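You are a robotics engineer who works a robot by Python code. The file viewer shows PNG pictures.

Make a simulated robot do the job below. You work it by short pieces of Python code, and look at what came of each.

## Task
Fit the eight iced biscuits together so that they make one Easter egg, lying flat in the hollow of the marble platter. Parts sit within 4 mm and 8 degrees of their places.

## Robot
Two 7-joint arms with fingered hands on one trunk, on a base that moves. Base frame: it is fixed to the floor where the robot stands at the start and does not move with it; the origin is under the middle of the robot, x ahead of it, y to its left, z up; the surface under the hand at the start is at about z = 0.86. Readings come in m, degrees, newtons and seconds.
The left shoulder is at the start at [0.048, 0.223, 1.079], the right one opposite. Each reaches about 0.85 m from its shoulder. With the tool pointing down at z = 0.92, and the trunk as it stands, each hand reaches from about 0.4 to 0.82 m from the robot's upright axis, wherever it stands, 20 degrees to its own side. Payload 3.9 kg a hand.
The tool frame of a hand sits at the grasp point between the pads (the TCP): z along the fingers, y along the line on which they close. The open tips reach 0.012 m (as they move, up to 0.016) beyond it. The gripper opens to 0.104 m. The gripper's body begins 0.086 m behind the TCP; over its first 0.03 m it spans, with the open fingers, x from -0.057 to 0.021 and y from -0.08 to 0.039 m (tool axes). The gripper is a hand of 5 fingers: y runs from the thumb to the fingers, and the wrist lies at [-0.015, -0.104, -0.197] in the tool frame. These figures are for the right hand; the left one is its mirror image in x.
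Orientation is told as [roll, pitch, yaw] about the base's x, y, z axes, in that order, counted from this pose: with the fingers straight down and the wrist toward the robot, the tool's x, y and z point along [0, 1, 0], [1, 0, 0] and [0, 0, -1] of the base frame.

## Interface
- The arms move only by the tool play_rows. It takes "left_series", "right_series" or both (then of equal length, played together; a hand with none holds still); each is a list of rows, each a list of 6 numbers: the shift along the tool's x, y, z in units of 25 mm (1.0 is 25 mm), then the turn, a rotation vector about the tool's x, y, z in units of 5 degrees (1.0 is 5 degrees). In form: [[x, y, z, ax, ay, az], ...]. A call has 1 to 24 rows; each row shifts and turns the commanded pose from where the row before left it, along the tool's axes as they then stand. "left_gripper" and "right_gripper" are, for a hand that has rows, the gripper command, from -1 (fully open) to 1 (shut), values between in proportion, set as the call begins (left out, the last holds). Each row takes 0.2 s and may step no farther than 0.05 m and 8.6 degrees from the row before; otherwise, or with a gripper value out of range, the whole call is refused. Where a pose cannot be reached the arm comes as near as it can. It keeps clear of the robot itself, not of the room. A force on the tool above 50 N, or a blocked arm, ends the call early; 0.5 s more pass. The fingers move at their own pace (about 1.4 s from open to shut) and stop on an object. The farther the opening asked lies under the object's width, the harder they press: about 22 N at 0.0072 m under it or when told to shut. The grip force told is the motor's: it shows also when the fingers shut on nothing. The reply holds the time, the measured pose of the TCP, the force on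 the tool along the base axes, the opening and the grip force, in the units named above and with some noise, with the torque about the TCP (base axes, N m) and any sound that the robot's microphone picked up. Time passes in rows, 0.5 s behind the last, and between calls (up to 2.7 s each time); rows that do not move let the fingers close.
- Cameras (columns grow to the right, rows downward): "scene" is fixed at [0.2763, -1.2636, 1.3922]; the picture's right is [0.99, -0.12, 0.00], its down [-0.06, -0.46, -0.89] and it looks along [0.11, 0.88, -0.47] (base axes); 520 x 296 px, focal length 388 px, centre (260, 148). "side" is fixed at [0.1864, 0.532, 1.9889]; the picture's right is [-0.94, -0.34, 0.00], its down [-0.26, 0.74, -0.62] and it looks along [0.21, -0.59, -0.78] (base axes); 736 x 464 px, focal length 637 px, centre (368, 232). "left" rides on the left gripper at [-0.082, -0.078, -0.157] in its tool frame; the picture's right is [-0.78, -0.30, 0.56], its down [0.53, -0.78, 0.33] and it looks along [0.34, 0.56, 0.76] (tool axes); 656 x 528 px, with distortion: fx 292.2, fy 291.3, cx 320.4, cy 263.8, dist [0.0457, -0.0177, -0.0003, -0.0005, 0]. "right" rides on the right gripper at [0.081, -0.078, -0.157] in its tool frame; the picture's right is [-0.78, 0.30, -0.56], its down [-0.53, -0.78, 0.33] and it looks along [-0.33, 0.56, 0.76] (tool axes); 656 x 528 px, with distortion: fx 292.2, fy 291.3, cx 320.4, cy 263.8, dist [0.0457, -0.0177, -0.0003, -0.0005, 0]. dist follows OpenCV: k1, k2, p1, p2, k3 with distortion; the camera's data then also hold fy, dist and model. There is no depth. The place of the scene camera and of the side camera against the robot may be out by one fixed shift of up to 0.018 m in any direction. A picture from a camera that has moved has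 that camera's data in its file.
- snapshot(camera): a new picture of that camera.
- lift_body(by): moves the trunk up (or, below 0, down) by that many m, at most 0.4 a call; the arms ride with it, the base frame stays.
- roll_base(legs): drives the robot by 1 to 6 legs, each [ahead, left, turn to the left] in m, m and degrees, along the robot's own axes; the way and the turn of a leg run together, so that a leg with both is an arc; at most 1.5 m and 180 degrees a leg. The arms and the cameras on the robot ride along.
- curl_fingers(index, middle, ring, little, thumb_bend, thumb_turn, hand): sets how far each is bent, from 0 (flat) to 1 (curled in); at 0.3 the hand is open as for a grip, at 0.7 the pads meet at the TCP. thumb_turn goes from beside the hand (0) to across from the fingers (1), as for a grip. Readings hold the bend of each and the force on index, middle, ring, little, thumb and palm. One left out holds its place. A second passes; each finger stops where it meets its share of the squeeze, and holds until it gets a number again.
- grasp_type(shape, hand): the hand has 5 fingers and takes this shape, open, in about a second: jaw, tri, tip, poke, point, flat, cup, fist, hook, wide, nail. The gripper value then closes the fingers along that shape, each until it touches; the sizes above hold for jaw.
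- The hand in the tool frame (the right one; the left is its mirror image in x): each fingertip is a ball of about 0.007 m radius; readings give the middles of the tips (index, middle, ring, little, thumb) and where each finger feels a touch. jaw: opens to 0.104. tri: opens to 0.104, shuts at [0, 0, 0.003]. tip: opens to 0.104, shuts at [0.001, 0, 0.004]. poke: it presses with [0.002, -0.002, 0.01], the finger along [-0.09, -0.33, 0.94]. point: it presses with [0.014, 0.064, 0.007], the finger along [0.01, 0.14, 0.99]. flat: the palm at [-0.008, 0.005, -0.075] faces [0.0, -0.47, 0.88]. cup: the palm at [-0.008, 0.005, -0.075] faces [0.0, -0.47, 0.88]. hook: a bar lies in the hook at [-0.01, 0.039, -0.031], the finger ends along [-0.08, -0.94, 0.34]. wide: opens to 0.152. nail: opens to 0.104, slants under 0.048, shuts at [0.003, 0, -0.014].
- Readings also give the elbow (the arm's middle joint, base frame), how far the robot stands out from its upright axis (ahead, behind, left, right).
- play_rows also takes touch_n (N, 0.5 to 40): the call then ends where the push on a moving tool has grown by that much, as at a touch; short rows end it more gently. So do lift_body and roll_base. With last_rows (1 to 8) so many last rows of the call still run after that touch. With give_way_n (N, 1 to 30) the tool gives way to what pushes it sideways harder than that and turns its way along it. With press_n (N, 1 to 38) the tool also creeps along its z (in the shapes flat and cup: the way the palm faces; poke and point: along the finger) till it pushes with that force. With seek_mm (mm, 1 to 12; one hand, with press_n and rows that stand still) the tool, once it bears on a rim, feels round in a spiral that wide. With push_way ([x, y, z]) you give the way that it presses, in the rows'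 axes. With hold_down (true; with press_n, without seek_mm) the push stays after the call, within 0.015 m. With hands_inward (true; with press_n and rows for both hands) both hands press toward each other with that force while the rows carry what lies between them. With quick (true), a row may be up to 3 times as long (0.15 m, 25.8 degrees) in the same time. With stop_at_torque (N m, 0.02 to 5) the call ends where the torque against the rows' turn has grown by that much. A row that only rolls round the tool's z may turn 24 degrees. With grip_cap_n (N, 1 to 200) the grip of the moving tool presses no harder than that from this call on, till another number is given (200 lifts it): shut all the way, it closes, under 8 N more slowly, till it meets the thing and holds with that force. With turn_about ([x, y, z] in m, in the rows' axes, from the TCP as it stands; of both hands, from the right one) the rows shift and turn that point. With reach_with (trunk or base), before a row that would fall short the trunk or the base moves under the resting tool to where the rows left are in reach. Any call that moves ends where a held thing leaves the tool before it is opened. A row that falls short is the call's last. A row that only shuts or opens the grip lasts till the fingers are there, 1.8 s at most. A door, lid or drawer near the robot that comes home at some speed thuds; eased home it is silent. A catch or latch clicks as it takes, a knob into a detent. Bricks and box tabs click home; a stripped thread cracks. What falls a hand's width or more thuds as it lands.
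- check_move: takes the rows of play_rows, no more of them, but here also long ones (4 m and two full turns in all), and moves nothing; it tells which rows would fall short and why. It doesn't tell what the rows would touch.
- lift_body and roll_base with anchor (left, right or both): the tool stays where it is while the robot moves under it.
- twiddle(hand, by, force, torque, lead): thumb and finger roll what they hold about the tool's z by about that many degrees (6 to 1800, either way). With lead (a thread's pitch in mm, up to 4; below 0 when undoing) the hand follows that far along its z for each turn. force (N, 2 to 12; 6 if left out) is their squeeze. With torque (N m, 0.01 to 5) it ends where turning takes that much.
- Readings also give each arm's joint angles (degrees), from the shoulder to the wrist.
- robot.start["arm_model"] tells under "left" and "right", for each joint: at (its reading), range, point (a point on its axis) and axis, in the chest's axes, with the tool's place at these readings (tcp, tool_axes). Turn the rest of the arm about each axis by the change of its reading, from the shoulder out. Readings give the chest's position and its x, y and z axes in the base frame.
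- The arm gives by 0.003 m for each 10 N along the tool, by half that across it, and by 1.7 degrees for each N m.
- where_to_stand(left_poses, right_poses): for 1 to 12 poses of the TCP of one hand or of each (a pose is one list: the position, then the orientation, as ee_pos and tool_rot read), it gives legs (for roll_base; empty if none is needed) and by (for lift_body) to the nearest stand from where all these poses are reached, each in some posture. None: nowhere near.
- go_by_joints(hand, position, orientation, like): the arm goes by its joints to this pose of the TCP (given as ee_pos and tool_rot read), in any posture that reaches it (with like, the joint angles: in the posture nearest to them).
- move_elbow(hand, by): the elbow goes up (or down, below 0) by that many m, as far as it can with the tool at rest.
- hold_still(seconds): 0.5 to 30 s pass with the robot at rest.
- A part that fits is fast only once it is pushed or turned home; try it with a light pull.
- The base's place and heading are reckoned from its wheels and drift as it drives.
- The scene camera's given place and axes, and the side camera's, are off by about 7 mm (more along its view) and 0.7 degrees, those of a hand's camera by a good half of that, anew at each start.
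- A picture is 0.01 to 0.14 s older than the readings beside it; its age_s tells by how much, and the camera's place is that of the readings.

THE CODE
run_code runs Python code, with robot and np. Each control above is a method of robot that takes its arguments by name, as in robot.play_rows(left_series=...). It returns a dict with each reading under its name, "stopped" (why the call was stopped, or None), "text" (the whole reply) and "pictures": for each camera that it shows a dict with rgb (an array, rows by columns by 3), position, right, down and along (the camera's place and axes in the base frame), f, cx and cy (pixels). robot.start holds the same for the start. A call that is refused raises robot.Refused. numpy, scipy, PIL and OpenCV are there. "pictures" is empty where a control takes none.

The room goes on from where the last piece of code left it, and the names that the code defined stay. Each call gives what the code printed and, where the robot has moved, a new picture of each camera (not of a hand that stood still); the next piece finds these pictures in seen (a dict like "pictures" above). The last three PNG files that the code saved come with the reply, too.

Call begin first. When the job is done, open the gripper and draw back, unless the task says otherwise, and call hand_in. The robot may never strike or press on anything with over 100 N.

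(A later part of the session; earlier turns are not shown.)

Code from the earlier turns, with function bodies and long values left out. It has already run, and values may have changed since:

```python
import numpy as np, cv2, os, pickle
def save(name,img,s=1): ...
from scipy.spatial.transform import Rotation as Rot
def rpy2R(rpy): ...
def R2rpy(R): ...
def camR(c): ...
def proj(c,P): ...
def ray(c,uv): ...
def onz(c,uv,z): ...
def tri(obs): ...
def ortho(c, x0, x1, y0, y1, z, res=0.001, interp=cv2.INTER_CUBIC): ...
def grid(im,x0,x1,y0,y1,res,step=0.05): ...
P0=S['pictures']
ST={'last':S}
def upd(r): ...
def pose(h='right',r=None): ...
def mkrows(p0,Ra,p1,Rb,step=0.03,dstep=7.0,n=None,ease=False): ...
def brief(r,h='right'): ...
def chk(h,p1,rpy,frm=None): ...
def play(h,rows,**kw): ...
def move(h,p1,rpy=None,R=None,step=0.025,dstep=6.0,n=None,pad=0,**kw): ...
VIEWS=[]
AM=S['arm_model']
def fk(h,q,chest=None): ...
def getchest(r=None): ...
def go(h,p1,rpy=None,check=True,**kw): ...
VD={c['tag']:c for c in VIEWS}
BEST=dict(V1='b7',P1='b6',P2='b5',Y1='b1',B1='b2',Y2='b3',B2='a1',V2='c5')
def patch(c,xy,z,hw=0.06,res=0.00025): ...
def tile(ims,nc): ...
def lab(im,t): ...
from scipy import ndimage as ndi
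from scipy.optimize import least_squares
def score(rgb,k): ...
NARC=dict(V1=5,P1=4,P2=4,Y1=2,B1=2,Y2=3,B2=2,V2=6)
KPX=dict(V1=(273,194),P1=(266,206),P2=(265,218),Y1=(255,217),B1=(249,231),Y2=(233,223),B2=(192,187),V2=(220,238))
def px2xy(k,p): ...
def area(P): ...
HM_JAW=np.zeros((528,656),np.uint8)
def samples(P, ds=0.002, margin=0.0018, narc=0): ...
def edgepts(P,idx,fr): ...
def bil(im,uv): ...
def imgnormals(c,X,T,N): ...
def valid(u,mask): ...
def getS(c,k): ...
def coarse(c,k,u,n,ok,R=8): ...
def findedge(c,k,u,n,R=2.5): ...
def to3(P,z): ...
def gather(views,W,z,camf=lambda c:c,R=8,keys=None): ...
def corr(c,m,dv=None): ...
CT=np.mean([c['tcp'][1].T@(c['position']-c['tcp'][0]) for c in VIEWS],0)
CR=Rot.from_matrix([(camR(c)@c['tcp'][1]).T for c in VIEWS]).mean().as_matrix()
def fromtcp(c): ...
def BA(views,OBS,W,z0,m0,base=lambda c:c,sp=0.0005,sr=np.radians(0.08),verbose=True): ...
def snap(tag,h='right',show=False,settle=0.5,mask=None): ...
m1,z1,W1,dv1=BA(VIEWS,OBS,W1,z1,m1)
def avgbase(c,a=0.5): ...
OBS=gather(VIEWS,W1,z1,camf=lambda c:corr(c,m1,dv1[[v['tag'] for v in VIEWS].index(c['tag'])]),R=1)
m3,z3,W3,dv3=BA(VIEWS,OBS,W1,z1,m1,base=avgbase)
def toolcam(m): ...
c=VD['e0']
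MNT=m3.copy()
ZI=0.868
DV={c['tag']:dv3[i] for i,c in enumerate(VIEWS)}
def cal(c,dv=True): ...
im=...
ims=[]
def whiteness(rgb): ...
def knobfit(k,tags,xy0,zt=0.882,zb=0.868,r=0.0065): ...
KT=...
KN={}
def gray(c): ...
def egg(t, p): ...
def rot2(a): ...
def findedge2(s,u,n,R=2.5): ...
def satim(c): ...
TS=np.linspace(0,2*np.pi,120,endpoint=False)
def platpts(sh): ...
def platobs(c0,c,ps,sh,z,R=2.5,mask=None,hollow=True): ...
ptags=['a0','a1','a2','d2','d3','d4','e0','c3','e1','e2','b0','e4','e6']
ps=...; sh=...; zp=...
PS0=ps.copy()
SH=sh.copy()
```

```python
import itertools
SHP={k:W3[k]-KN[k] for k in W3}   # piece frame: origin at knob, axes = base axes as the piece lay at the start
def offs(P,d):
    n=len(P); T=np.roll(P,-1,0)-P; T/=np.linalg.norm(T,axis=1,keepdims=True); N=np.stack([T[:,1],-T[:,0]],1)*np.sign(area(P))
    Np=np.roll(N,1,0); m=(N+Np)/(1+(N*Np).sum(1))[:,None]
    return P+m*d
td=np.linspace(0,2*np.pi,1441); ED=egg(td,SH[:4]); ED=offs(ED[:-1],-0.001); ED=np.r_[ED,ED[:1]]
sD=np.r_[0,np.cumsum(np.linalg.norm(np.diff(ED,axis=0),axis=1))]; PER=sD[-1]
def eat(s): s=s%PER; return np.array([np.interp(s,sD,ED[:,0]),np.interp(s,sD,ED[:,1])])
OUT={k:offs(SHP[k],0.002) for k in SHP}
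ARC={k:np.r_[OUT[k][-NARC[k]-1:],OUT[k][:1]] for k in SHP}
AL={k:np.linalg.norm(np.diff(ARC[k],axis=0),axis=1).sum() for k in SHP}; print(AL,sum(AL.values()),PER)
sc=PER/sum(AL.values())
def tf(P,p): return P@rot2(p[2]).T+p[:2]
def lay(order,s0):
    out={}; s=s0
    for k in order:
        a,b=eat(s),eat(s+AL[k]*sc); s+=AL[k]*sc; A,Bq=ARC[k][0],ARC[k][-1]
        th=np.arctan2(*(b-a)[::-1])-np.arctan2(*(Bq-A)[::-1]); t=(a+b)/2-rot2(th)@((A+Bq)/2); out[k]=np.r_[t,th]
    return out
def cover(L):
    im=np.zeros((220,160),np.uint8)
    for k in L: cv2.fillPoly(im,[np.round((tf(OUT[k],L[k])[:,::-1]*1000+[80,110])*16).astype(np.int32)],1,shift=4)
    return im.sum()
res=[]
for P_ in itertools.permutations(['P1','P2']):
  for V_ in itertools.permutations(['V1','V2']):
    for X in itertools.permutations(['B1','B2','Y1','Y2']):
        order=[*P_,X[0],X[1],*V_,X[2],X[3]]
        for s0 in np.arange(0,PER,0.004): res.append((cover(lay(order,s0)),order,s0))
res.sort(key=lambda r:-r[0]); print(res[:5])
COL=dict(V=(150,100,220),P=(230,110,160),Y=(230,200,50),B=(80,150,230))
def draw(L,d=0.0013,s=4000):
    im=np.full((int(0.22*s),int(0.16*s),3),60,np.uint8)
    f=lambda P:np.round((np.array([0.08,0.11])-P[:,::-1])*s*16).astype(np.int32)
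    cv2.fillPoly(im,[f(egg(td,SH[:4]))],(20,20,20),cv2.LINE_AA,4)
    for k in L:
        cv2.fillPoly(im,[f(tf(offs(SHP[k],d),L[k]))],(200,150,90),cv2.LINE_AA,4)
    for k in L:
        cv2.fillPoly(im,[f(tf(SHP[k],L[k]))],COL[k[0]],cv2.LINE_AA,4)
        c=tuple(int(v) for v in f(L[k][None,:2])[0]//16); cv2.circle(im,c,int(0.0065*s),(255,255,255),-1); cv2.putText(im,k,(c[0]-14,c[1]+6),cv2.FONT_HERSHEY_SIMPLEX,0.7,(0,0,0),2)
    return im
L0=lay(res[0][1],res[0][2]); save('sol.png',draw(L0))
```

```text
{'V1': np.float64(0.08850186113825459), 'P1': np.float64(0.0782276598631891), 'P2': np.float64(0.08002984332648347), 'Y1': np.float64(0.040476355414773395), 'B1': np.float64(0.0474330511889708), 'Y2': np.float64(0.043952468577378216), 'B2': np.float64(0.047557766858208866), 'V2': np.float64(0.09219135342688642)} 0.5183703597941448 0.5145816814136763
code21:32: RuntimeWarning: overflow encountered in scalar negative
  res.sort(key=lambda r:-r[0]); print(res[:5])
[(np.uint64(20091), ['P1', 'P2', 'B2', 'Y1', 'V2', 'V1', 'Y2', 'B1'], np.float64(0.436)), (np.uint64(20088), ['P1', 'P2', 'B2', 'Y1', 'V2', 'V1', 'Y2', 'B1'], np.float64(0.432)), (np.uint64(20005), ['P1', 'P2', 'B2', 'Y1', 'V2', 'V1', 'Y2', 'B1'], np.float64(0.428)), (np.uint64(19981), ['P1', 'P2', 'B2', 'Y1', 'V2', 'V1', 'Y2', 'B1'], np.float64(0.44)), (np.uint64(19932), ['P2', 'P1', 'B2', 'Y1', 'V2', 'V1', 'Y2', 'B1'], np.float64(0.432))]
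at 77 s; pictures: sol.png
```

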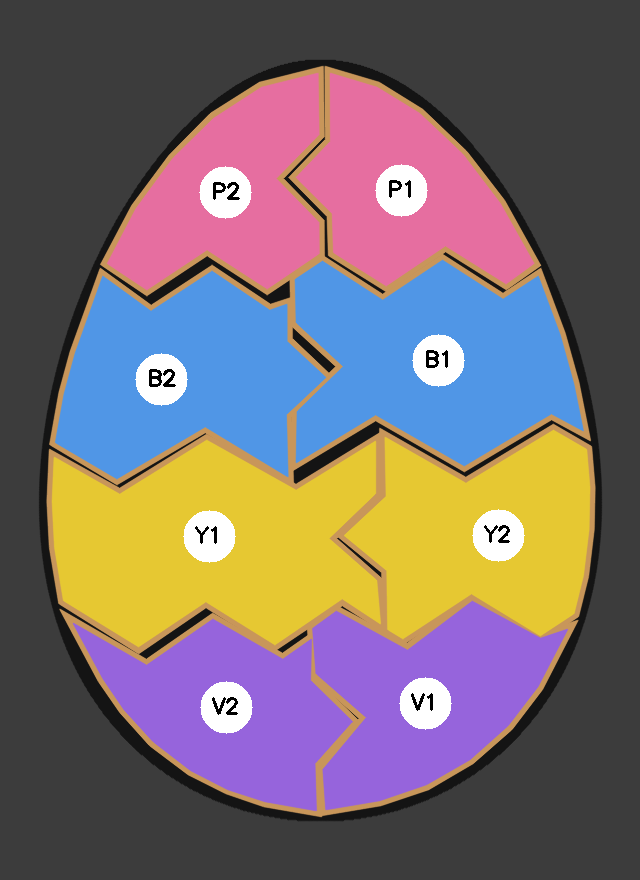

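```python
def segdist(X,P):
    # signed distance of points X to polygon P (positive outside)
    A=P; Bq=np.roll(P,-1,0); D=Bq-A
    t=np.clip(((X[:,None,:]-A)*D).sum(2)/(D*D).sum(1),0,1); C=A+t[...,None]*D
    d=np.linalg.norm(X[:,None,:]-C,axis=2); j=d.argmin(1); dm=d[np.arange(len(X)),j]
    y=X[:,1][:,None]; x=X[:,0][:,None]
    cond=((A[:,1]>y)!=(Bq[:,1]>y))&(x<(D[:,0])*(y-A[:,1])/(D[:,1]+1e-15)+A[:,0])
    return np.where(cond.sum(1)%2==1,-dm,dm),j
KEYS=list(SHP)
EGGP=egg(np.linspace(0,2*np.pi,360,endpoint=False),SH[:4])
def refine(L0,SHP):
    SM={}
    for k in KEYS:
        idx,fr=samples(SHP[k],ds=0.003,margin=0.003,narc=NARC[k]); X,T=edgepts(SHP[k],idx,fr); isarc=idx>=len(SHP[k])-NARC[k]-1
        SM[k]=(X[~isarc],X[isarc])
    def res(x,split=False):
        L={k:x[3*i:3*i+3] for i,k in enumerate(KEYS)}; PW={k:tf(SHP[k],L[k]) for k in KEYS}; out=[]
        for i,k in enumerate(KEYS):
            X=tf(SM[k][0],L[k]); D=np.array([segdist(X,PW[j])[0] for j in KEYS if j!=k]); out.append(D.min(0)-x[24])
            out.append(-segdist(tf(SM[k][1],L[k]),EGGP)[0]-x[25])
        return out if split else np.concatenate(out)*1e3
    o=least_squares(res,np.r_[np.concatenate([L0[k] for k in KEYS]),0.003,0.003],loss='soft_l1',f_scale=0.4,x_scale='jac')
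    rs=res(o.x,True)
    print('icing gap',o.x[24],'wall gap',o.x[25],'rms',np.sqrt(np.mean(o.fun**2)))
    for i,k in enumerate(KEYS): print(k,(o.x[3*i:3*i+2]*1e3).round(1),round((np.degrees(o.x[3*i+2])+180)%360-180,1),'inner %.2f±%.2f arc %.2f±%.2f'%(rs[2*i].mean()*1e3,rs[2*i].std()*1e3,rs[2*i+1].mean()*1e3,rs[2*i+1].std()*1e3))
    return {k:o.x[3*i:3*i+3] for i,k in enumerate(KEYS)}
TGT=refine(L0,SHP); save('sol.png',draw(TGT,0.0012))
ims=[]
for k,t in [('Y1','e4'),('B1','e6'),('V2','c5'),('V1','b6')]:
    res_=0.0001; hw=0.05; im=ortho(cal(VD[t]),KN[k][0]-hw,KN[k][0]+hw,KN[k][1]-hw,KN[k][1]+hw,ZI,res_).copy()
    f=lambda P:np.round(((hw-P[:,::-1])/res_-0.5)*16).astype(np.int32)
    cv2.polylines(im,[f(SHP[k])],True,(0,255,0),1,cv2.LINE_AA,4); cv2.polylines(im,[f(offs(SHP[k],0.0015))],True,(0,255,255),1,cv2.LINE_AA,4)
    ims.append(im)
save('rim.png',tile(ims,2))
```

```text
icing gap 0.004163161962444958 wall gap 0.0022784571077003853 rms 0.17871444363704556
V1 [-68.4 -25.1] -149.0 inner -0.02±0.17 arc -0.02±0.11
P1 [ 63.3 -21.2] -166.9 inner -0.03±0.10 arc -0.01±0.13
P2 [63.4 23.4] 76.2 inner 0.01±0.19 arc 0.00±0.15
Y1 [-23.1  28.7] -54.6 inner 0.00±0.12 arc -0.00±0.06
B1 [ 19.8 -30.8] -28.1 inner 0.05±0.16 arc 0.02±0.05
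Y2 [-24.4 -45.4] -90.8 inner 0.06±0.40 arc 0.01±0.08
B2 [17.3 40.2] 99.1 inner -0.01±0.14 arc -0.00±0.16
V2 [-66.6  27.1] 37.4 inner -0.01±0.11 arc -0.01±0.14
at 77 s; pictures: sol.png, rim.png
```

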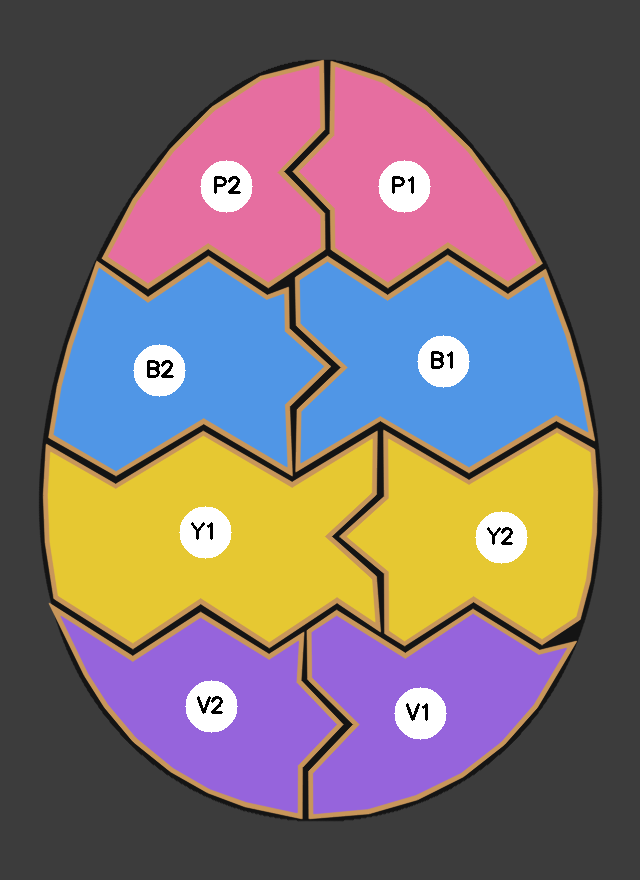

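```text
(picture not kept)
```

```python
def grip(g,h='right',n=1,**kw):
    return upd(robot.play_rows(**{h+'_series':[[0]*6]*n,h+'_gripper':float(g)},**kw))
ims=[]
for shp in ['tri','tip']:
    r=upd(robot.grasp_type(shape=shp,hand='right')); print(shp,r['right_width'],r['right_fingertips'])
    for g in [0.3,0.55,0.75]:
        r=grip(g); r=upd(robot.hold_still(seconds=0.5)); print(shp,g,r['right_width'],r['right_fingertips'],r['right_bend'],r['right_gripper_force'])
        ims.append(lab(robot.snapshot(camera='right')['pictures']['right']['rgb'].copy(),'%s %.2f'%(shp,g)))
save('sh.png',tile(ims,3))
```

```text
tri 0.1023 [[0.0084, 0.0575, 0.0023], [-0.0089, 0.0585, 0.0043], [-0.0254, -0.0073, -0.0509], [-0.037, -0.0089, -0.0564], [0.0002, -0.0595, 0.0012]]
tri 0.3 0.0365 [[0.0089, 0.0262, 0.0039], [-0.0089, 0.0253, 0.004], [-0.0252, -0.0082, -0.0563], [-0.0358, -0.0081, -0.0618], [0.0005, -0.0261, 0.0031]] [0.56, 0.56, 0.95, 0.96, 0.56, 1.0] 0.0
tri 0.55 0.0215 [[0.0091, 0.0193, 0.0038], [-0.0085, 0.0193, 0.0044], [-0.0257, -0.0067, -0.0554], [-0.0371, -0.0084, -0.0612], [-0.0001, -0.02, 0.0029]] [0.61, 0.61, 0.95, 0.96, 0.62, 1.0] 0.0
tri 0.75 0.0127 [[0.0092, 0.0125, 0.0039], [-0.0083, 0.013, 0.0033], [-0.0257, -0.0067, -0.0554], [-0.0351, -0.0079, -0.061], [-0.0003, -0.014, 0.0033]] [0.65, 0.65, 0.95, 0.96, 0.65, 1.0] 0.1
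tip 0.0955 [[0.001, 0.055, 0.0034], [-0.0091, -0.0045, -0.0452], [-0.0257, -0.0067, -0.0554], [-0.0351, -0.0079, -0.061], [0.0003, -0.0593, 0.0018]]
tip 0.3 0.0355 [[0.0004, 0.0248, 0.0046], [-0.0088, -0.004, -0.0473], [-0.0257, -0.0067, -0.0554], [-0.0351, -0.0079, -0.061], [-0.0002, -0.0256, 0.0031]] [0.55, 0.93, 0.95, 0.96, 0.56, 1.0] 0.1
tip 0.55 0.0252 [[0.0001, 0.0193, 0.0048], [-0.0088, -0.004, -0.0473], [-0.0252, -0.007, -0.0557], [-0.0361, -0.0078, -0.0606], [-0.0002, -0.0195, 0.0031]] [0.61, 0.93, 0.95, 0.96, 0.61, 1.0] 0.1
tip 0.75 0.0129 [[0.001, 0.0141, 0.004], [-0.0083, -0.0038, -0.047], [-0.0252, -0.007, -0.0557], [-0.0357, -0.0081, -0.0615], [-0.0002, -0.0139, 0.0026]] [0.65, 0.93, 0.95, 0.96, 0.66, 1.0] 0.0
at 91 s; pictures: scene, right, side, sh.png
```

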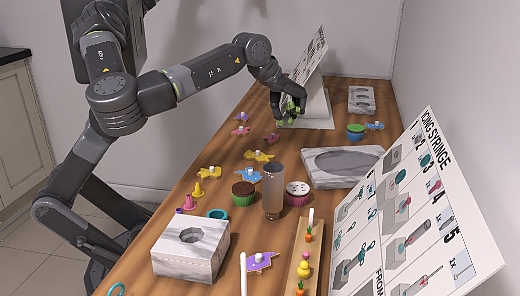

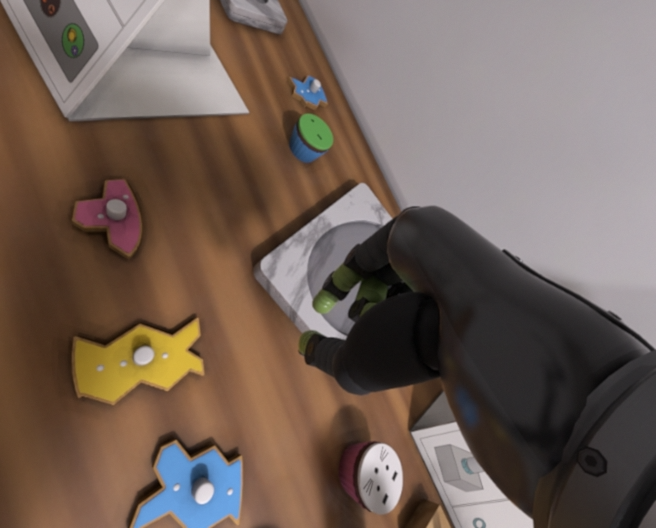

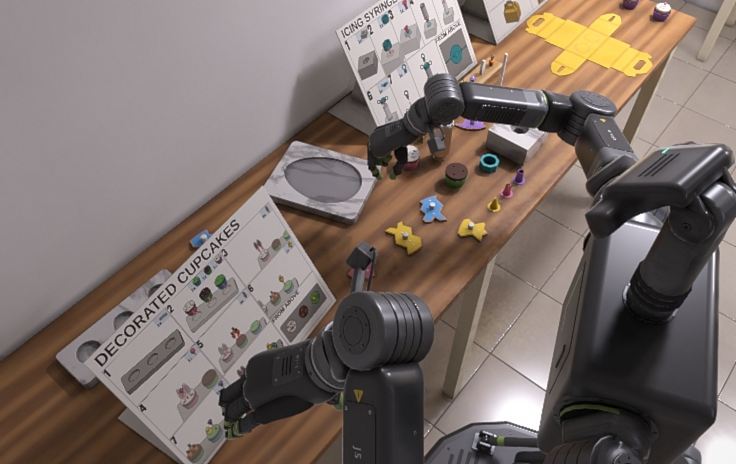

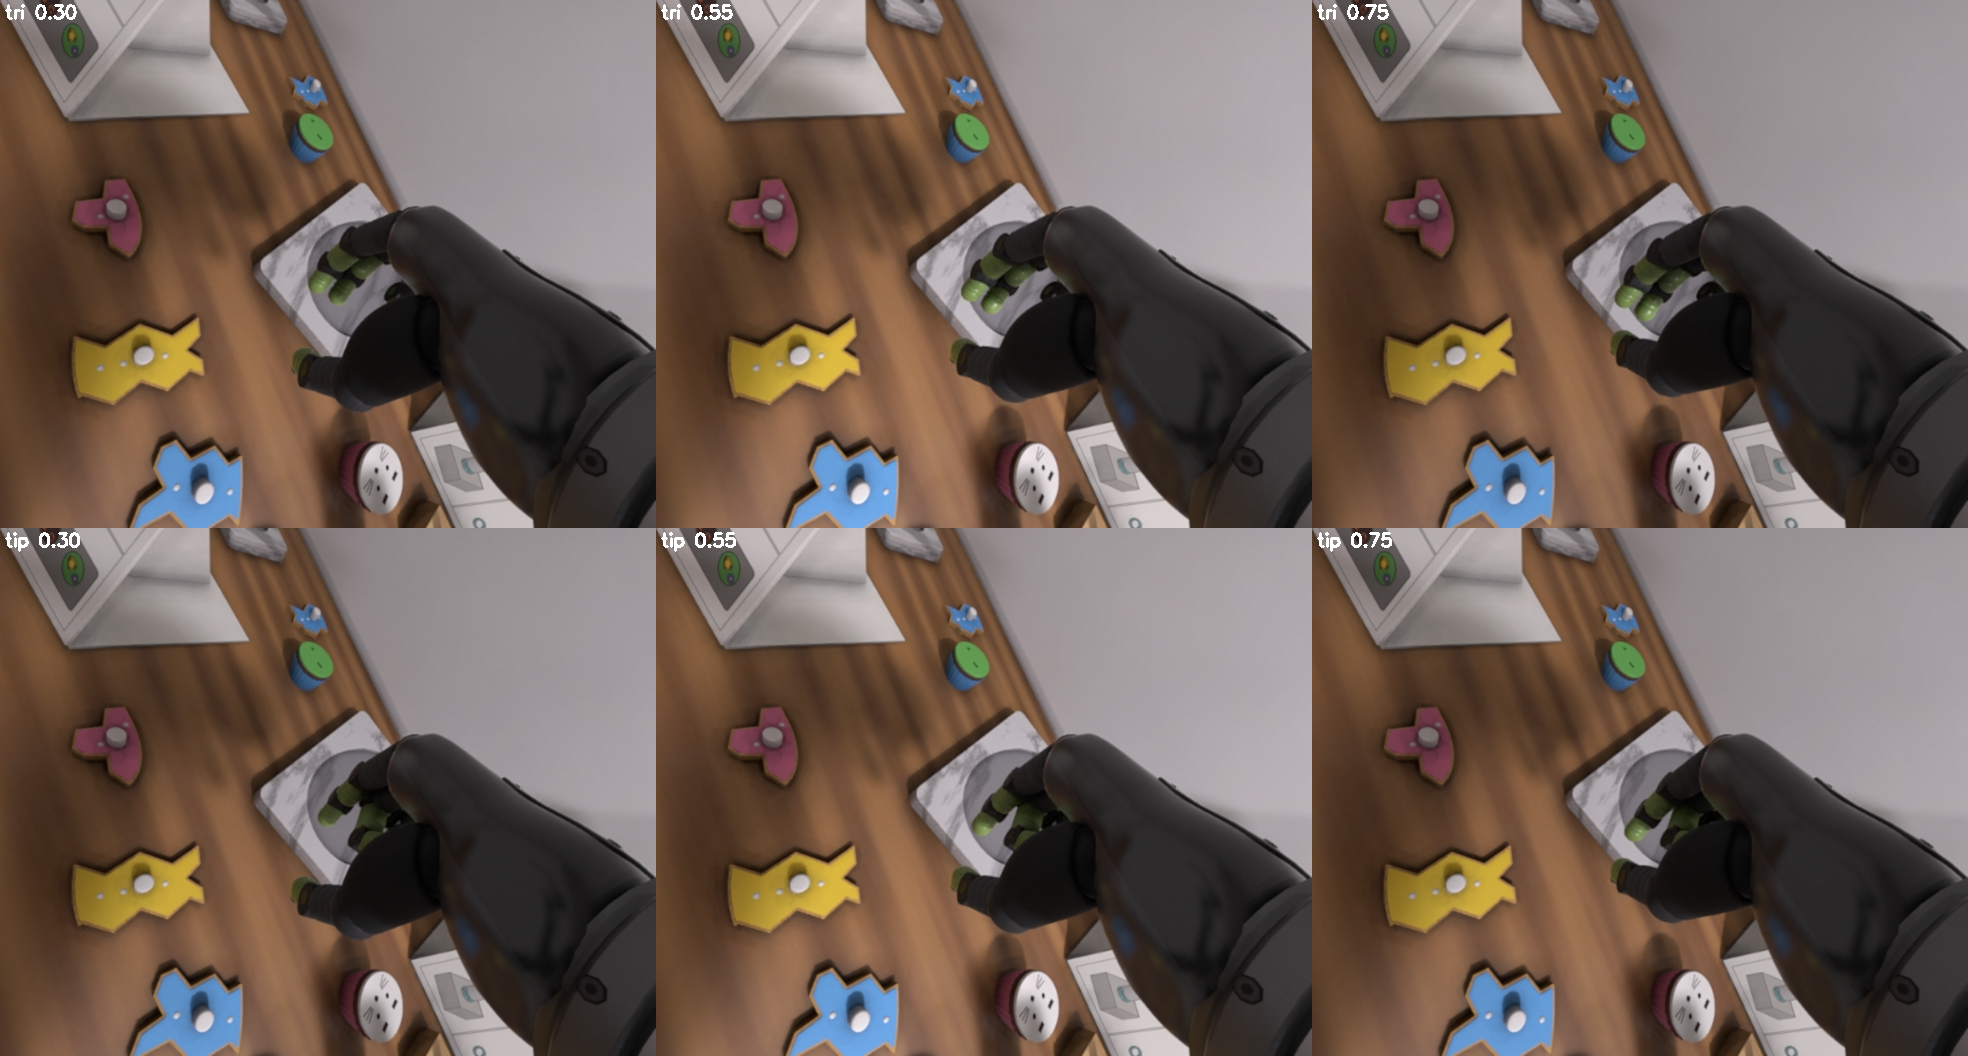

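```python
r=upd(robot.grasp_type(shape='tri',hand='right')); r=grip(0.3)
print('wall',onz(cal(VD['a1']),[(100,2),(200,122),(300,245)],0.86).round(3).tolist(), onz(cal(VD['c3']),[(2,3),(295,131)],0.86).round(3).tolist())
def T(o): 
    P,e=tri([(cal(VD[t]),np.array(uv)/s) for t,uv,s in o]); return P.round(3).tolist(),[x.tolist() for x in e]
print('syr BL',T([('c3',(464,348),1.5),('c4',(193,325),1.5)]))
print('syr TR',T([('c3',(889,207),1.5),('c4',(790,238),1.5),('c5',(777,141),1.5)]))
print('syr TL',T([('e4',(1243-656,745-528),1),('e0',(644,282),1)]))
print('syr BR',T([('c4',(578,456),1.5),('c5',(532,437),1.5)]))
print('cup BR',T([('b5',(153,337),1.5),('b6',(375,334),1.5),('b7',(532,476),1.5)]))
print('cup TR',tri([(cal(VD['e6']),(594,1107-1056)),(P0['scene'],(322,25)),(P0['side'],(264,186))]))
print('cup base far',T([('b5',(391,193),1.5),('d3',(150,351),1.5),('b1',(290,56),1.5)]))
print('cup BL',onz(P0['left'],[(313,384)],0.86), onz(seen['side'],[(195,470)],0.86))
print('tube',T([('c4',(217,483),1.5),('e1',(1133-656,476),1)]))
print('green',T([('a1',(87,240),1.5),('d3',(324,370),1.5),('b5',(505,199),1.5)]))
print('white',T([('c4',(104,410),1.5),('a0',(451,714),1.5),('c3',(468,422),1.5)]))
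print('edge',onz(cal(VD['b7']),[(10,10),(100,255),(205,527)],0.86).round(3).tolist(),onz(cal(VD['b3']),[(0,355),(183,527)],0.86).round(3).tolist())
save('m.png',np.vstack([grid(ortho(cal(VD['c4']),0.1,0.55,-0.95,-0.45,0.86,0.0005),0.1,0.55,-0.95,-0.45,0.0005),grid(ortho(cal(VD['b3']),0.1,0.45,-0.7,-0.2,0.86,0.0005),0.1,0.45,-0.7,-0.2,0.0005)]))
```

```text
wall [[0.924, -0.109, 0.86], [0.87, -0.257, 0.86], [0.804, -0.432, 0.86]] [[0.845, -0.303, 0.86], [0.726, -0.632, 0.86]]
syr BL ([0.541, -0.578, 0.867], [[0.0, -0.6], [-0.2, 0.8]])
syr TR ([0.539, -1.019, 1.126], [[0.2, 0.1], [0.4, -0.7], [-0.7, 0.8]])
syr TL ([0.684, -0.629, 1.124], [[-0.8, 0.0], [1.2, 0.2]])
syr BR ([0.409, -1.019, 0.816], [[0.5, -1.1], [-0.6, 1.3]])
cup BR ([0.489, -0.106, 0.864], [[0.1, 0.2], [-0.1, -0.2], [0.0, 0.0]])
cup TR (array([ 0.61576607, -0.13586767,  1.15368056]), [array([ 40.3, -56.7]), array([ 4.7, 10.9]), array([ 3.1, -0.7])])
cup base far ([0.675, -0.149, 0.863], [[-0.7, -0.2], [0.6, 0.8], [0.3, -0.4]])
cup BL [[0.5467152  0.15776088 0.86      ]] [[0.59515063 0.28544848 0.86      ]]
tube ([0.397, -0.576, 0.984], [[-0.7, 2.7], [1.4, -1.7]])
green ([0.714, -0.22, 0.897], [[0.0, 0.6], [0.5, 0.4], [-0.3, -0.7]])
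white ([0.465, -0.53, 0.898], [[0.3, 0.5], [-1.5, 0.0], [0.8, -1.1]])
edge [[0.43, 0.272, 0.86], [0.356, 0.077, 0.86], [0.291, -0.105, 0.86]] [[0.228, -0.292, 0.86], [0.177, -0.429, 0.86]]
at 93 s; pictures: scene, right, side, m.png
```

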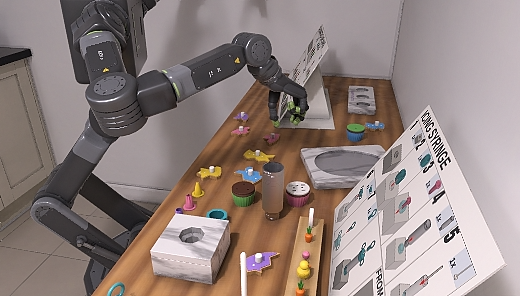

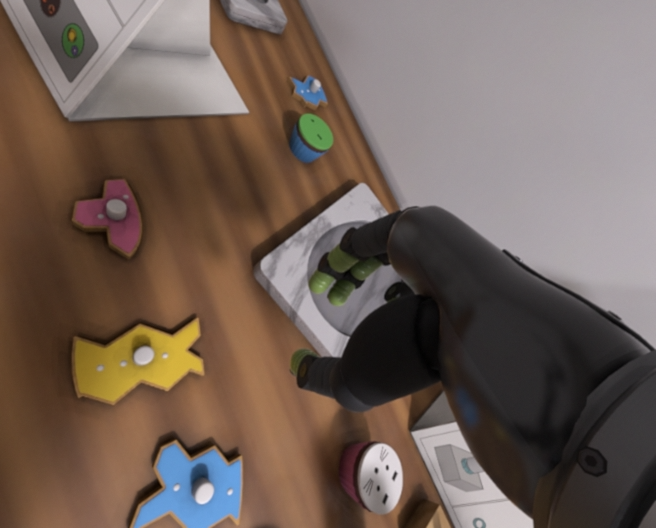

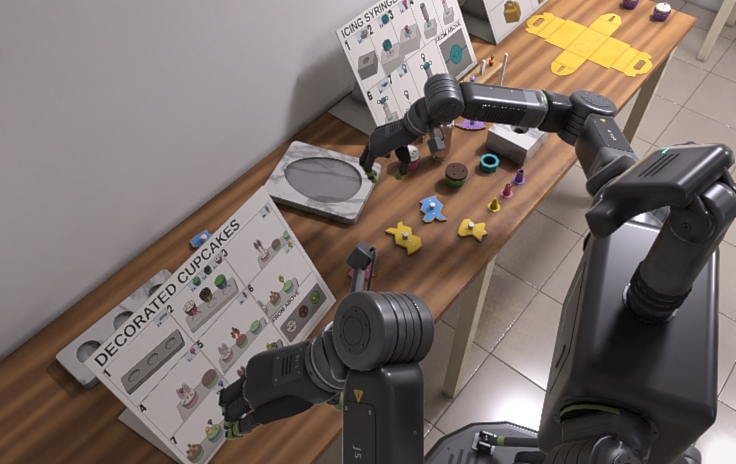

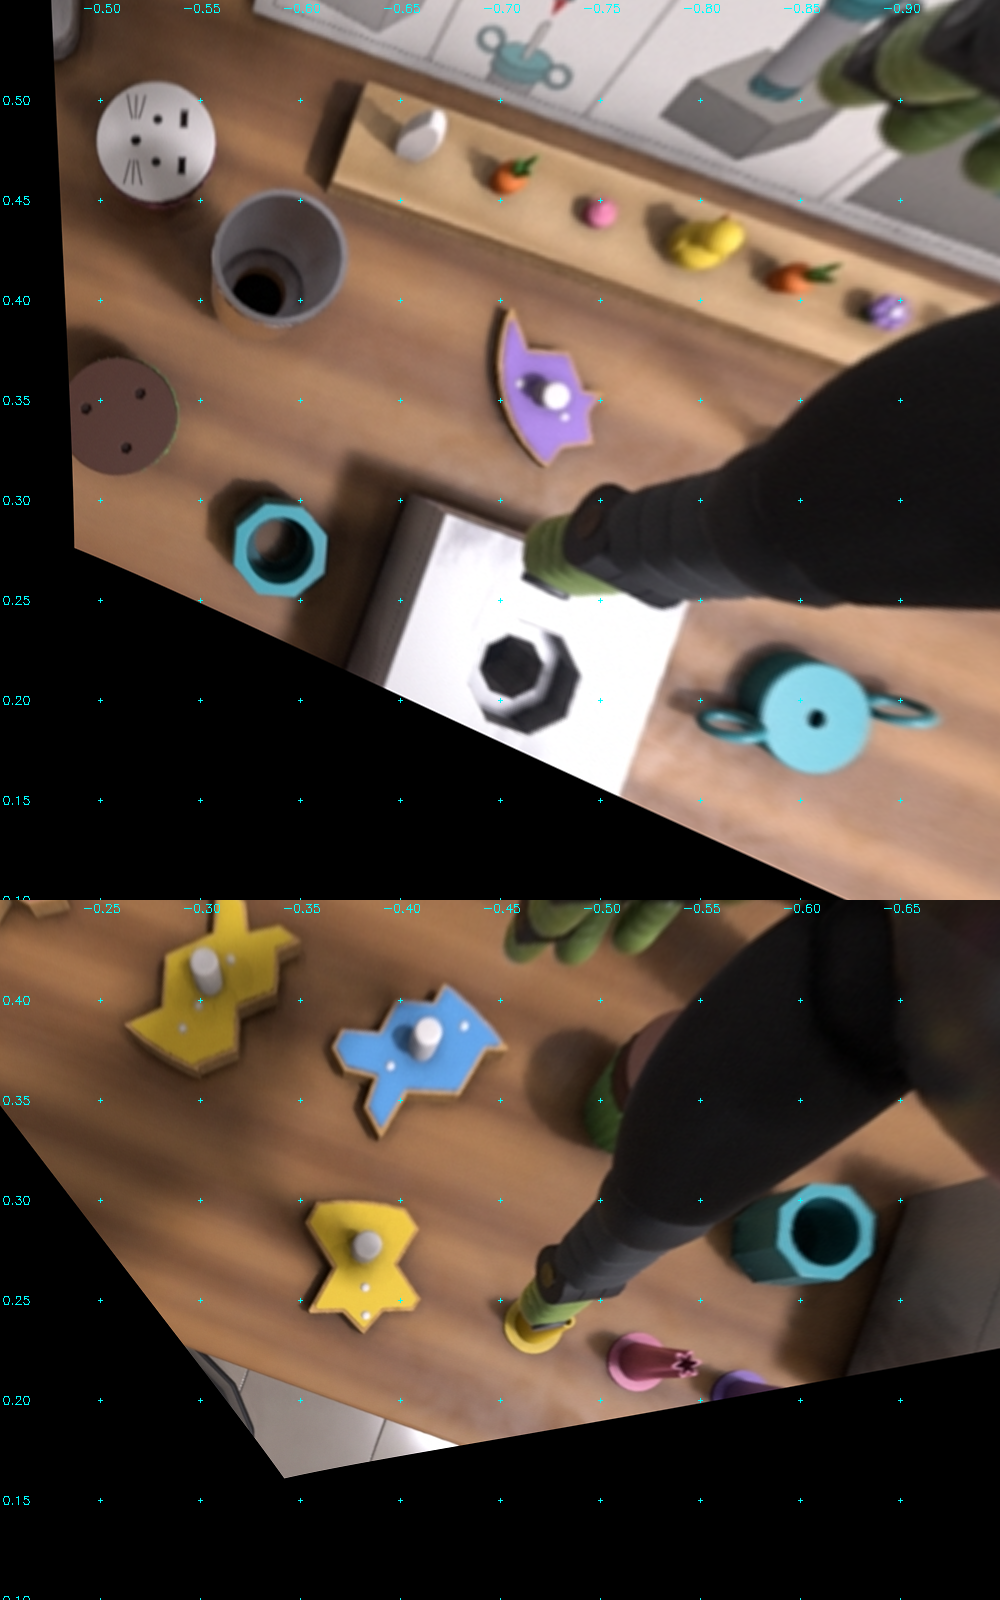

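```python
cupTR=tri([(cal(VD['e6']),(594,51)),(P0['left'],(370,141)),(P0['side'],(264,186))]); print(cupTR); cupTR=cupTR[0]
def quad(a,b,c,d,ds=0.012):
    a,b,c,d=map(np.array,(a,b,c,d)); n1=int(np.linalg.norm(b-a)/ds)+2; n2=int(np.linalg.norm(d-a)/ds)+2
    s,t=np.meshgrid(np.linspace(0,1,n1),np.linspace(0,1,n2)); s=s.ravel()[:,None]; t=t.ravel()[:,None]
    return (a*(1-s)+b*s)*(1-t)+(d*(1-s)+c*s)*t
def cyl(x,y,r,zt,ds=0.008):
    a=np.linspace(0,2*np.pi,max(4,int(2*np.pi*r/ds)),endpoint=False); out=[np.array([[x,y,zt]])]
    for z in np.linspace(0.86,zt,int((zt-0.86)/ds)+2): out.append(np.c_[x+r*np.cos(a),y+r*np.sin(a),np.full(len(a),z)])
    return np.vstack(out)
cd=np.array([0.095,0.41,0]); cBR=np.array([0.489,-0.106,0.864]); cB2=np.array([0.675,-0.149,0.863])
OBST=dict(
 cupsign=np.vstack([quad(cBR,cBR+cd,cupTR+cd,cupTR),quad(cB2+[0.005,0.04,0],cB2+cd*0.9,(cBR*0.3+cupTR*0.7)+cd*0.9,(cBR*0.3+cupTR*0.7)+[0.005,0.04,0]),quad(cBR,cBR+cd,cB2+cd,cB2)]),
 syrsign=quad([0.541,-0.578,0.867],[0.396,-0.968,0.867],[0.539,-1.019,1.126],[0.684,-0.629,1.124]),
 tube=cyl(0.397,-0.578,0.023,0.99), rod=np.vstack([cyl(0.31,-0.85,0.004,1.015),cyl(0.31,-0.85,0.02,0.868)]),
 green=cyl(0.714,-0.22,0.027,0.898),white=cyl(0.465,-0.53,0.027,0.9),brown=cyl(0.34,-0.513,0.027,0.9),ring=cyl(0.275,-0.59,0.024,0.885),
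 noz=np.vstack([cyl(0.238,-0.467,0.01,0.895),cyl(0.22,-0.518,0.01,0.895),cyl(0.2,-0.57,0.01,0.895)]),
 block=quad([0.302,-0.656,0.915],[0.265,-0.76,0.915],[0.16,-0.722,0.915],[0.197,-0.618,0.915]),
 rack=quad([0.455,-0.615,0.88],[0.505,-0.633,0.88],[0.38,-0.98,0.88],[0.33,-0.96,0.88]),
 toppers=quad([0.47,-0.65,0.915],[0.485,-0.655,0.915],[0.37,-0.97,0.915],[0.355,-0.965,0.915]))
OBN=np.concatenate([[k]*len(v) for k,v in OBST.items()]); OBP=np.vstack(list(OBST.values()))
WN=np.array([0.323,-0.12]); WN/=np.linalg.norm(WN); WD=WN@[0.804,-0.432]; ED_=WN@[0.291,-0.105]
def caps(p,R,pts):
    t=lambda v:p+R@np.array(v)
    return [('upper',pts[1],pts[3],0.06),('elbow',pts[3],pts[3],0.078),('fore',pts[3],pts[5],0.052),('wrist',pts[5],pts[5],0.062),
      ('hand',pts[5],t([-0.017,-0.025,-0.10]),0.045),('knuck',t([0.005,0.03,-0.07]),t([-0.04,0.03,-0.07]),0.022),
      ('fing',t([0.009,0.045,-0.04]),t([0.009,0.024,0.003]),0.01),('fing',t([-0.009,0.045,-0.04]),t([-0.009,0.024,0.003]),0.01),
      ('curl',t([-0.03,0.02,-0.035]),t([-0.042,0.02,-0.04]),0.015),
      ('thumb',t([0,-0.05,-0.06]),t([0,-0.026,0.0]),0.013),('cam',t([0.085,-0.085,-0.167]),t([0.04,-0.09,-0.17]),0.03)]
def clear(p,R,pts,n=2,skipf=False):
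    out=[]
    for nm,a,b,r in caps(p,R,pts):
        d=b-a; t=np.clip((OBP-a)@d/(d@d+1e-12),0,1); D=np.linalg.norm(OBP-a-t[:,None]*d,axis=1)-r; j=D.argmin(); out.append((round(float(D[j]),3),nm,str(OBN[j])))
        out.append((round(float(WD-max(WN@a[:2],WN@b[:2])-r),3),nm,'wall'))
        if nm in('upper','elbow','fore'):
            lo=a if a[2]<b[2] else b
            out.append((round(float(np.hypot(max(0,ED_-WN@lo[:2]),max(0,lo[2]-0.885))-r),3),nm,'table'))
    out.sort(); return out[:n]
RNG=np.array(AM['right']['range'])
def ik(p,R,q0,chest=None,h='right',it=60,ez=None):
    q=np.array(q0,float); chest=chest or getchest()
    for i in range(it):
        pp,Rr,pts,axs=fk(h,q,chest); e=np.r_[p-pp,0.3*Rot.from_matrix(R@Rr.T).as_rotvec()]
        J=np.vstack([np.cross(axs,pp-pts).T,0.3*axs.T])
        if ez is not None:
            Je=np.zeros(7); Je[:3]=np.cross(axs[:3],pts[3]-pts[:3])[:,2]; J=np.vstack([J,0.1*Je]); e=np.r_[e,0.1*(ez-pts[3][2])]
        if np.linalg.norm(e)<1e-4: break
        free=np.ones(7,bool)
        for _ in range(2):
            Jf=J*free; dq=np.degrees(Jf.T@np.linalg.solve(Jf@Jf.T+1e-4*np.eye(len(e)),e))
            free&=~(((q<=RNG[:,0]+1.01)&(dq<0))|((q>=RNG[:,1]-1.01)&(dq>0)))
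        dq*=min(1,15/max(abs(dq).max(),1e-9)); q=np.clip(q+dq,RNG[:,0]+1,RNG[:,1]-1)
    pp,Rr,pts,axs=fk(h,q,chest); err=np.linalg.norm(np.r_[p-pp,0.3*Rot.from_matrix(R@Rr.T).as_rotvec()])
    return q,err,pts
def sweep(name,xy,z,chest=None,yaws=range(-90,136,15),ez=1.15):
    out={}
    for rng in ([y for y in yaws if y>=0],[y for y in yaws if y<0][::-1]):
        q=[45,65,-30,100,65,-70,15]
        for y in rng:
            R=rpy2R([0,0,y]); p=np.r_[xy,z]; q1,err,pts=ik(p,R,q,chest,ez=ez,it=25); q1,err,pts=ik(p,R,q1,chest)
            if err<0.001: q=q1
            out[y]=(err,q1,pts,clear(p,R,pts,1)[0])
    print(name,' '.join('%d:%s'%(y,'--' if out[y][0]>0.001 else '%d%s'%(out[y][3][0]*1000,'('+out[y][3][1][:2]+'-'+out[y][3][2][:3]+')' if out[y][3][0]<0.05 else '')) for y in sorted(out)))
    return out
def tgtw(k,ps=None):
    ps=PS0 if ps is None else ps
    return np.r_[tf(TGT[k][None,:2],ps)[0],TGT[k][2]+ps[2]]
for k in KEYS:
    print(k,'turn',round((np.degrees(tgtw(k)[2])+180)%360-180))
    sweep(' pick ',KN[k],0.882); sweep(' place',tgtw(k)[:2],0.90)
```

```text
(array([ 0.630575  , -0.14242235,  1.12799528]), [array([ 5.5, -5.9]), array([ 6.3, -7.8]), array([-1. ,  4.4])])
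V1 turn -150
 pick  -90:-- -75:91 -60:87 -45:83 -30:82 -15:83 0:82 15:83 30:80 45:78 60:78 75:81 90:86 105:93 120:75 135:63
 place -90:74 -75:70 -60:71 -45:75 -30:83 -15:93 0:89 15:82 30:77 45:76 60:77 75:68 90:-- 105:-- 120:-- 135:--
P1 turn -168
 pick  -90:-- -75:104 -60:98 -45:93 -30:88 -15:84 0:82 15:83 30:82 45:83 60:80 75:77 90:79 105:85 120:93 135:86
 place -90:-- -75:-- -60:-- -45:46(fi-wal) -30:45(fi-wal) -15:45(fi-wal) 0:37(kn-wal) 15:-- 30:-- 45:-- 60:-- 75:-- 90:-- 105:-- 120:-- 135:--
P2 turn 75
 pick  -90:9(ca-cup) -75:34(ca-cup) -60:61 -45:76 -30:79 -15:72 0:65 15:57 30:49(fi-cup) 45:46(fi-cup) 60:47(fi-cup) 75:46(fi-cup) 90:38(kn-cup) 105:36(kn-cup) 120:39(kn-cup) 135:42(cu-cup)
 place -90:-- -75:-- -60:-- -45:60 -30:59 -15:59 0:51 15:45(kn-wal) 30:-- 45:-- 60:-- 75:-- 90:-- 105:-- 120:-- 135:--
Y1 turn -56
 pick  -90:100 -75:105 -60:122 -45:127 -30:131 -15:136 0:141 15:137 30:134 45:132 60:116 75:108 90:109 105:114 120:117 135:112
 place -90:67 -75:80 -60:95 -45:86 -30:91 -15:110 0:121 15:113 30:108 45:106 60:104 75:-- 90:-- 105:-- 120:-- 135:--
B1 turn -30
 pick  -90:32(fi-bro) -75:36(fi-bro) -60:30(cu-bro) -45:27(cu-bro) -30:28(cu-bro) -15:34(cu-bro) 0:43(cu-bro) 15:54 30:47(th-bro) 45:39(th-bro) 60:34(th-bro) 75:32(th-bro) 90:35(th-bro) 105:41(th-bro) 120:48(ca-tub) 135:37(ca-tub)
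 place -90:-- -75:89 -60:88 -45:84 -30:83 -15:83 0:75 15:69 30:67 45:-- 60:-- 75:-- 90:-- 105:-- 120:-- 135:--
Y2 turn -92
 pick  -90:36(fi-noz) -75:38(cu-noz) -60:33(cu-noz) -45:-- -30:-- -15:42(cu-noz) 0:52 15:55 30:47(th-noz) 45:40(th-noz) 60:36(th-noz) 75:36(th-noz) 90:40(th-noz) 105:46(th-noz) 120:55 135:63
 place -90:89 -75:90 -60:84 -45:81 -30:84 -15:90 0:95 15:89 30:83 45:72 60:-- 75:-- 90:-- 105:-- 120:-- 135:--
B2 turn 98
 pick  -90:-- -75:-- -60:-- -45:-- -30:-- -15:-- 0:-- 15:-- 30:-- 45:-- 60:-- 75:-- 90:-- 105:-- 120:-- 135:--
 place -90:-- -75:62 -60:79 -45:84 -30:80 -15:91 0:98 15:91 30:84 45:81 60:-- 75:-- 90:-- 105:-- 120:-- 135:--
V2 turn 36
 pick  -90:22(cu-blo) -75:28(fi-rac) -60:24(fi-rac) -45:18(th-blo) -30:15(th-blo) -15:15(th-blo) 0:17(th-blo) 15:22(th-blo) 30:27(cu-top) 45:-- 60:-- 75:-- 90:-- 105:-- 120:-- 135:--
 place -90:79 -75:96 -60:90 -45:90 -30:104 -15:125 0:124 15:118 30:108 45:103 60:104 75:105 90:-- 105:-- 120:-- 135:--
at 93 s; pictures: none, as the robot has not moved
```

```python
def mkmask(pl):
    m=np.zeros((528,656),np.uint8); cv2.fillPoly(m,[np.array(pl)],1); return m
BODY=[(385,215),(400,202),(435,198),(510,243),(656,332),(656,528),(518,528),(468,452),(433,390)]
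HM_G=mkmask([(302,297),(309,279),(326,257),(345,236)]+BODY+[(400,397),(360,402),(340,397),(329,381),(302,366),(295,345),(301,327),(308,312)])
HM_O=mkmask([(303,285),(309,264),(324,244),(344,224)]+BODY+[(385,409),(355,416),(334,403),(297,393),(287,365),(294,342),(312,338),(338,348),(345,322),(333,316),(320,305),(308,302)])
def curmask(): return HM_G if ST['last']['right_width']<0.018 else HM_O
def look(tag=None,show=False,settle=0.5):
    tag=tag or 's%d'%len(VIEWS)
    if settle: upd(robot.hold_still(seconds=settle))
    return snap(tag,show=show,settle=0,mask=curmask())
SMP={}
def mksmp():
    for k in SHP:
        idx,fr=samples(SHP[k],ds=0.0015,narc=NARC[k]); X,T=edgepts(SHP[k],idx,fr); N=np.stack([T[:,1],-T[:,0]],1)*np.sign(area(SHP[k])); SMP[k]=(to3(X,0),to3(T,0),to3(N,0),idx,fr)
mksmp()
def P6(p):  # x,y,z,theta,tiltx,tilty
    return Rot.from_rotvec([p[4],p[5],0]).as_matrix()@Rot.from_rotvec([0,0,p[3]]).as_matrix(), np.array(p[:3])
def knobmask(c,poses):
    m=np.zeros((528,656),np.uint8); a=np.linspace(0,2*np.pi,16,endpoint=False)
    for p in poses:
        R,t=P6(p); X=np.vstack([np.c_[0.008*np.cos(a),0.008*np.sin(a),np.full(16,z)] for z in(0,0.015)])@R.T+t
        u=proj(c,X)
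        if (u[:,0]>-1000).all(): cv2.fillConvexPoly(m,cv2.convexHull(np.round(u).astype(np.int32)),1)
    return m
def bodymask(c,k,p,grow=0.003):
    m=np.zeros((528,656),np.uint8); R,t=P6(p); O=offs(SHP[k],0.0015)
    for z in np.linspace(0,-0.008,5): cv2.fillPoly(m,[np.round(proj(c,to3(O,z)@R.T+t)).astype(np.int32)],1)
    return cv2.dilate(m,np.ones((5,5),np.uint8))
def pieceobs(c0,c,k,p,mask,Rc=0,Rs=2.5):
    X,T,N=SMP[k][:3]; R,t=P6(p); u,n=imgnormals(c,X@R.T+t,T@R.T,N@R.T); ok=valid(u,mask)
    if ok.sum()<8: return None
    if Rc:
        v,dx,dy=coarse(c0,k,u,n,ok,Rc); u=u+[dx,dy]; ok=valid(u,mask)
    e,gm,good=findedge(c0,k,u,n,Rs); ok&=good&(gm>0.3*np.median(gm[ok]))&(gm>4)&valid(e,mask)
    if ok.sum()<8: return None
    return np.where(ok)[0],e[ok],n[ok]
def pieceres(c,k,p,ob):
    R,t=P6(p); return ((proj(c,SMP[k][0][ob[0]]@R.T+t)-ob[1])*ob[2]).sum(1)
def fitpiece(c0,k,p0,sig=(0.02,0.02,1e-5,0.3,1e-5,1e-5),Rc=6,c=None,extra=None,sigpx=0.3):
    c=c or cal(c0); p=np.array(p0,float); p0=p.copy(); sig=np.array(sig)
    for it in range(4):
        mask=c0.get('mask',HM_JAW)|knobmask(c,[p])
        if extra is not None: mask=mask|extra
        ob=pieceobs(c0,c,k,p,mask,Rc if it==0 else 0,3.0 if it<2 else 2.0)
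        if ob is None: return None,None
        o=least_squares(lambda p:np.r_[pieceres(c,k,p,ob)/sigpx,(p-p0)/sig],p,x_scale='jac',loss='cauchy' if it>1 else 'soft_l1',f_scale=1.5); p=o.x
    rr=pieceres(c,k,p,ob)
    return p,dict(n=len(rr),med=float(np.median(abs(rr))),ob=ob,sd=np.sqrt(np.diag(np.linalg.inv(o.jac.T@o.jac))))
def fmt(p): return '[%.1f %.1f %.1f mm, th %.2f, tilt %.2f %.2f]'%(p[0]*1e3,p[1]*1e3,p[2]*1e3,(np.degrees(p[3])+180)%360-180,np.degrees(p[4]),np.degrees(p[5]))
def overlay(c0,c,items,name,box=(200,220,440,440),s=5,gain=1.3,extra=()):
    im=cv2.resize(np.clip(c0['rgb']*gain,0,255).astype(np.uint8),None,fx=s,fy=s,interpolation=cv2.INTER_CUBIC)
    f=lambda X:np.round(((proj(c,X)+0.5)*s-0.5)*16).astype(np.int32)
    for k,p,col,d in items:
        R,t=P6(p); cv2.polylines(im,[f(to3(offs(SHP[k],d),0)@R.T+t)],True,col,1,cv2.LINE_AA,4)
    for X,col in extra: cv2.polylines(im,[f(X)],True,col,1,cv2.LINE_AA,4)
    im=im[box[1]*s:box[3]*s,box[0]*s:box[2]*s]
    if name: save(name,im)
    return im
CUR={k:np.r_[KN[k],ZI,0,0,0] for k in KEYS}
def clr(r=None):
    r=r or ST['last']; p,R=pose('right',r); pts=fk('right',r['right_joint angles'],getchest(r))[2]; return clear(p,R,pts,2)
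def gor(p,yaw=None,rp=(0,0),**kw):
    rpy=[rp[0],rp[1],yaw if yaw is not None else ST['last']['right_tool_rot'][2]]
    r=go('right',p,rpy,**kw); print('   clear',clr()); return r
def tcp_for(xy,yaw,oy=0.0015): return np.array(xy)-oy*np.array([np.cos(np.radians(yaw)),np.sin(np.radians(yaw))])
gor([*tcp_for(KN['Y1'],35),0.93],35)
c=look(show=True); p,inf=fitpiece(c,'Y1',CUR['Y1']); print(fmt(CUR['Y1']),fmt(p),inf['n'],inf['med'])
p6,inf=fitpiece(c,'Y1',p,sig=(.02,.02,.02,.3,.1,.1)); print(fmt(p6),inf['med'],inf['sd'])
overlay(c,cal(c),[('Y1',p,(0,255,0),0)],'ov.png')
```

```text
t 94.8 stop None pos [0.4007, -0.3069, 0.9302] rot [-0.6, 0.0, 34.9] F [-0.4, -0.4, -0.7] w 0.0359 gf 0.0 q [24.5, 76.0, -30.6, 119.6, 74.4, -53.8, 1.2] elb [0.0699, -0.5391, 1.127]
   clear [(0.157, 'thumb', 'brown'), (0.16, 'hand', 'brown')]
[402.6 -306.0 868.0 mm, th 0.00, tilt 0.00 0.00] [403.0 -306.0 868.0 mm, th -0.09, tilt 0.00 -0.00] 126 0.07833549766393305
[403.0 -306.0 867.9 mm, th -0.05, tilt 0.33 -0.19] 0.0782954856178033 [1.74670671e-04 4.53264527e-05 3.76488469e-04 1.39212833e-03
 5.24581243e-03 5.15049850e-03]
at 95 s; pictures: scene, right, side, v_s30.png, ov.png
```

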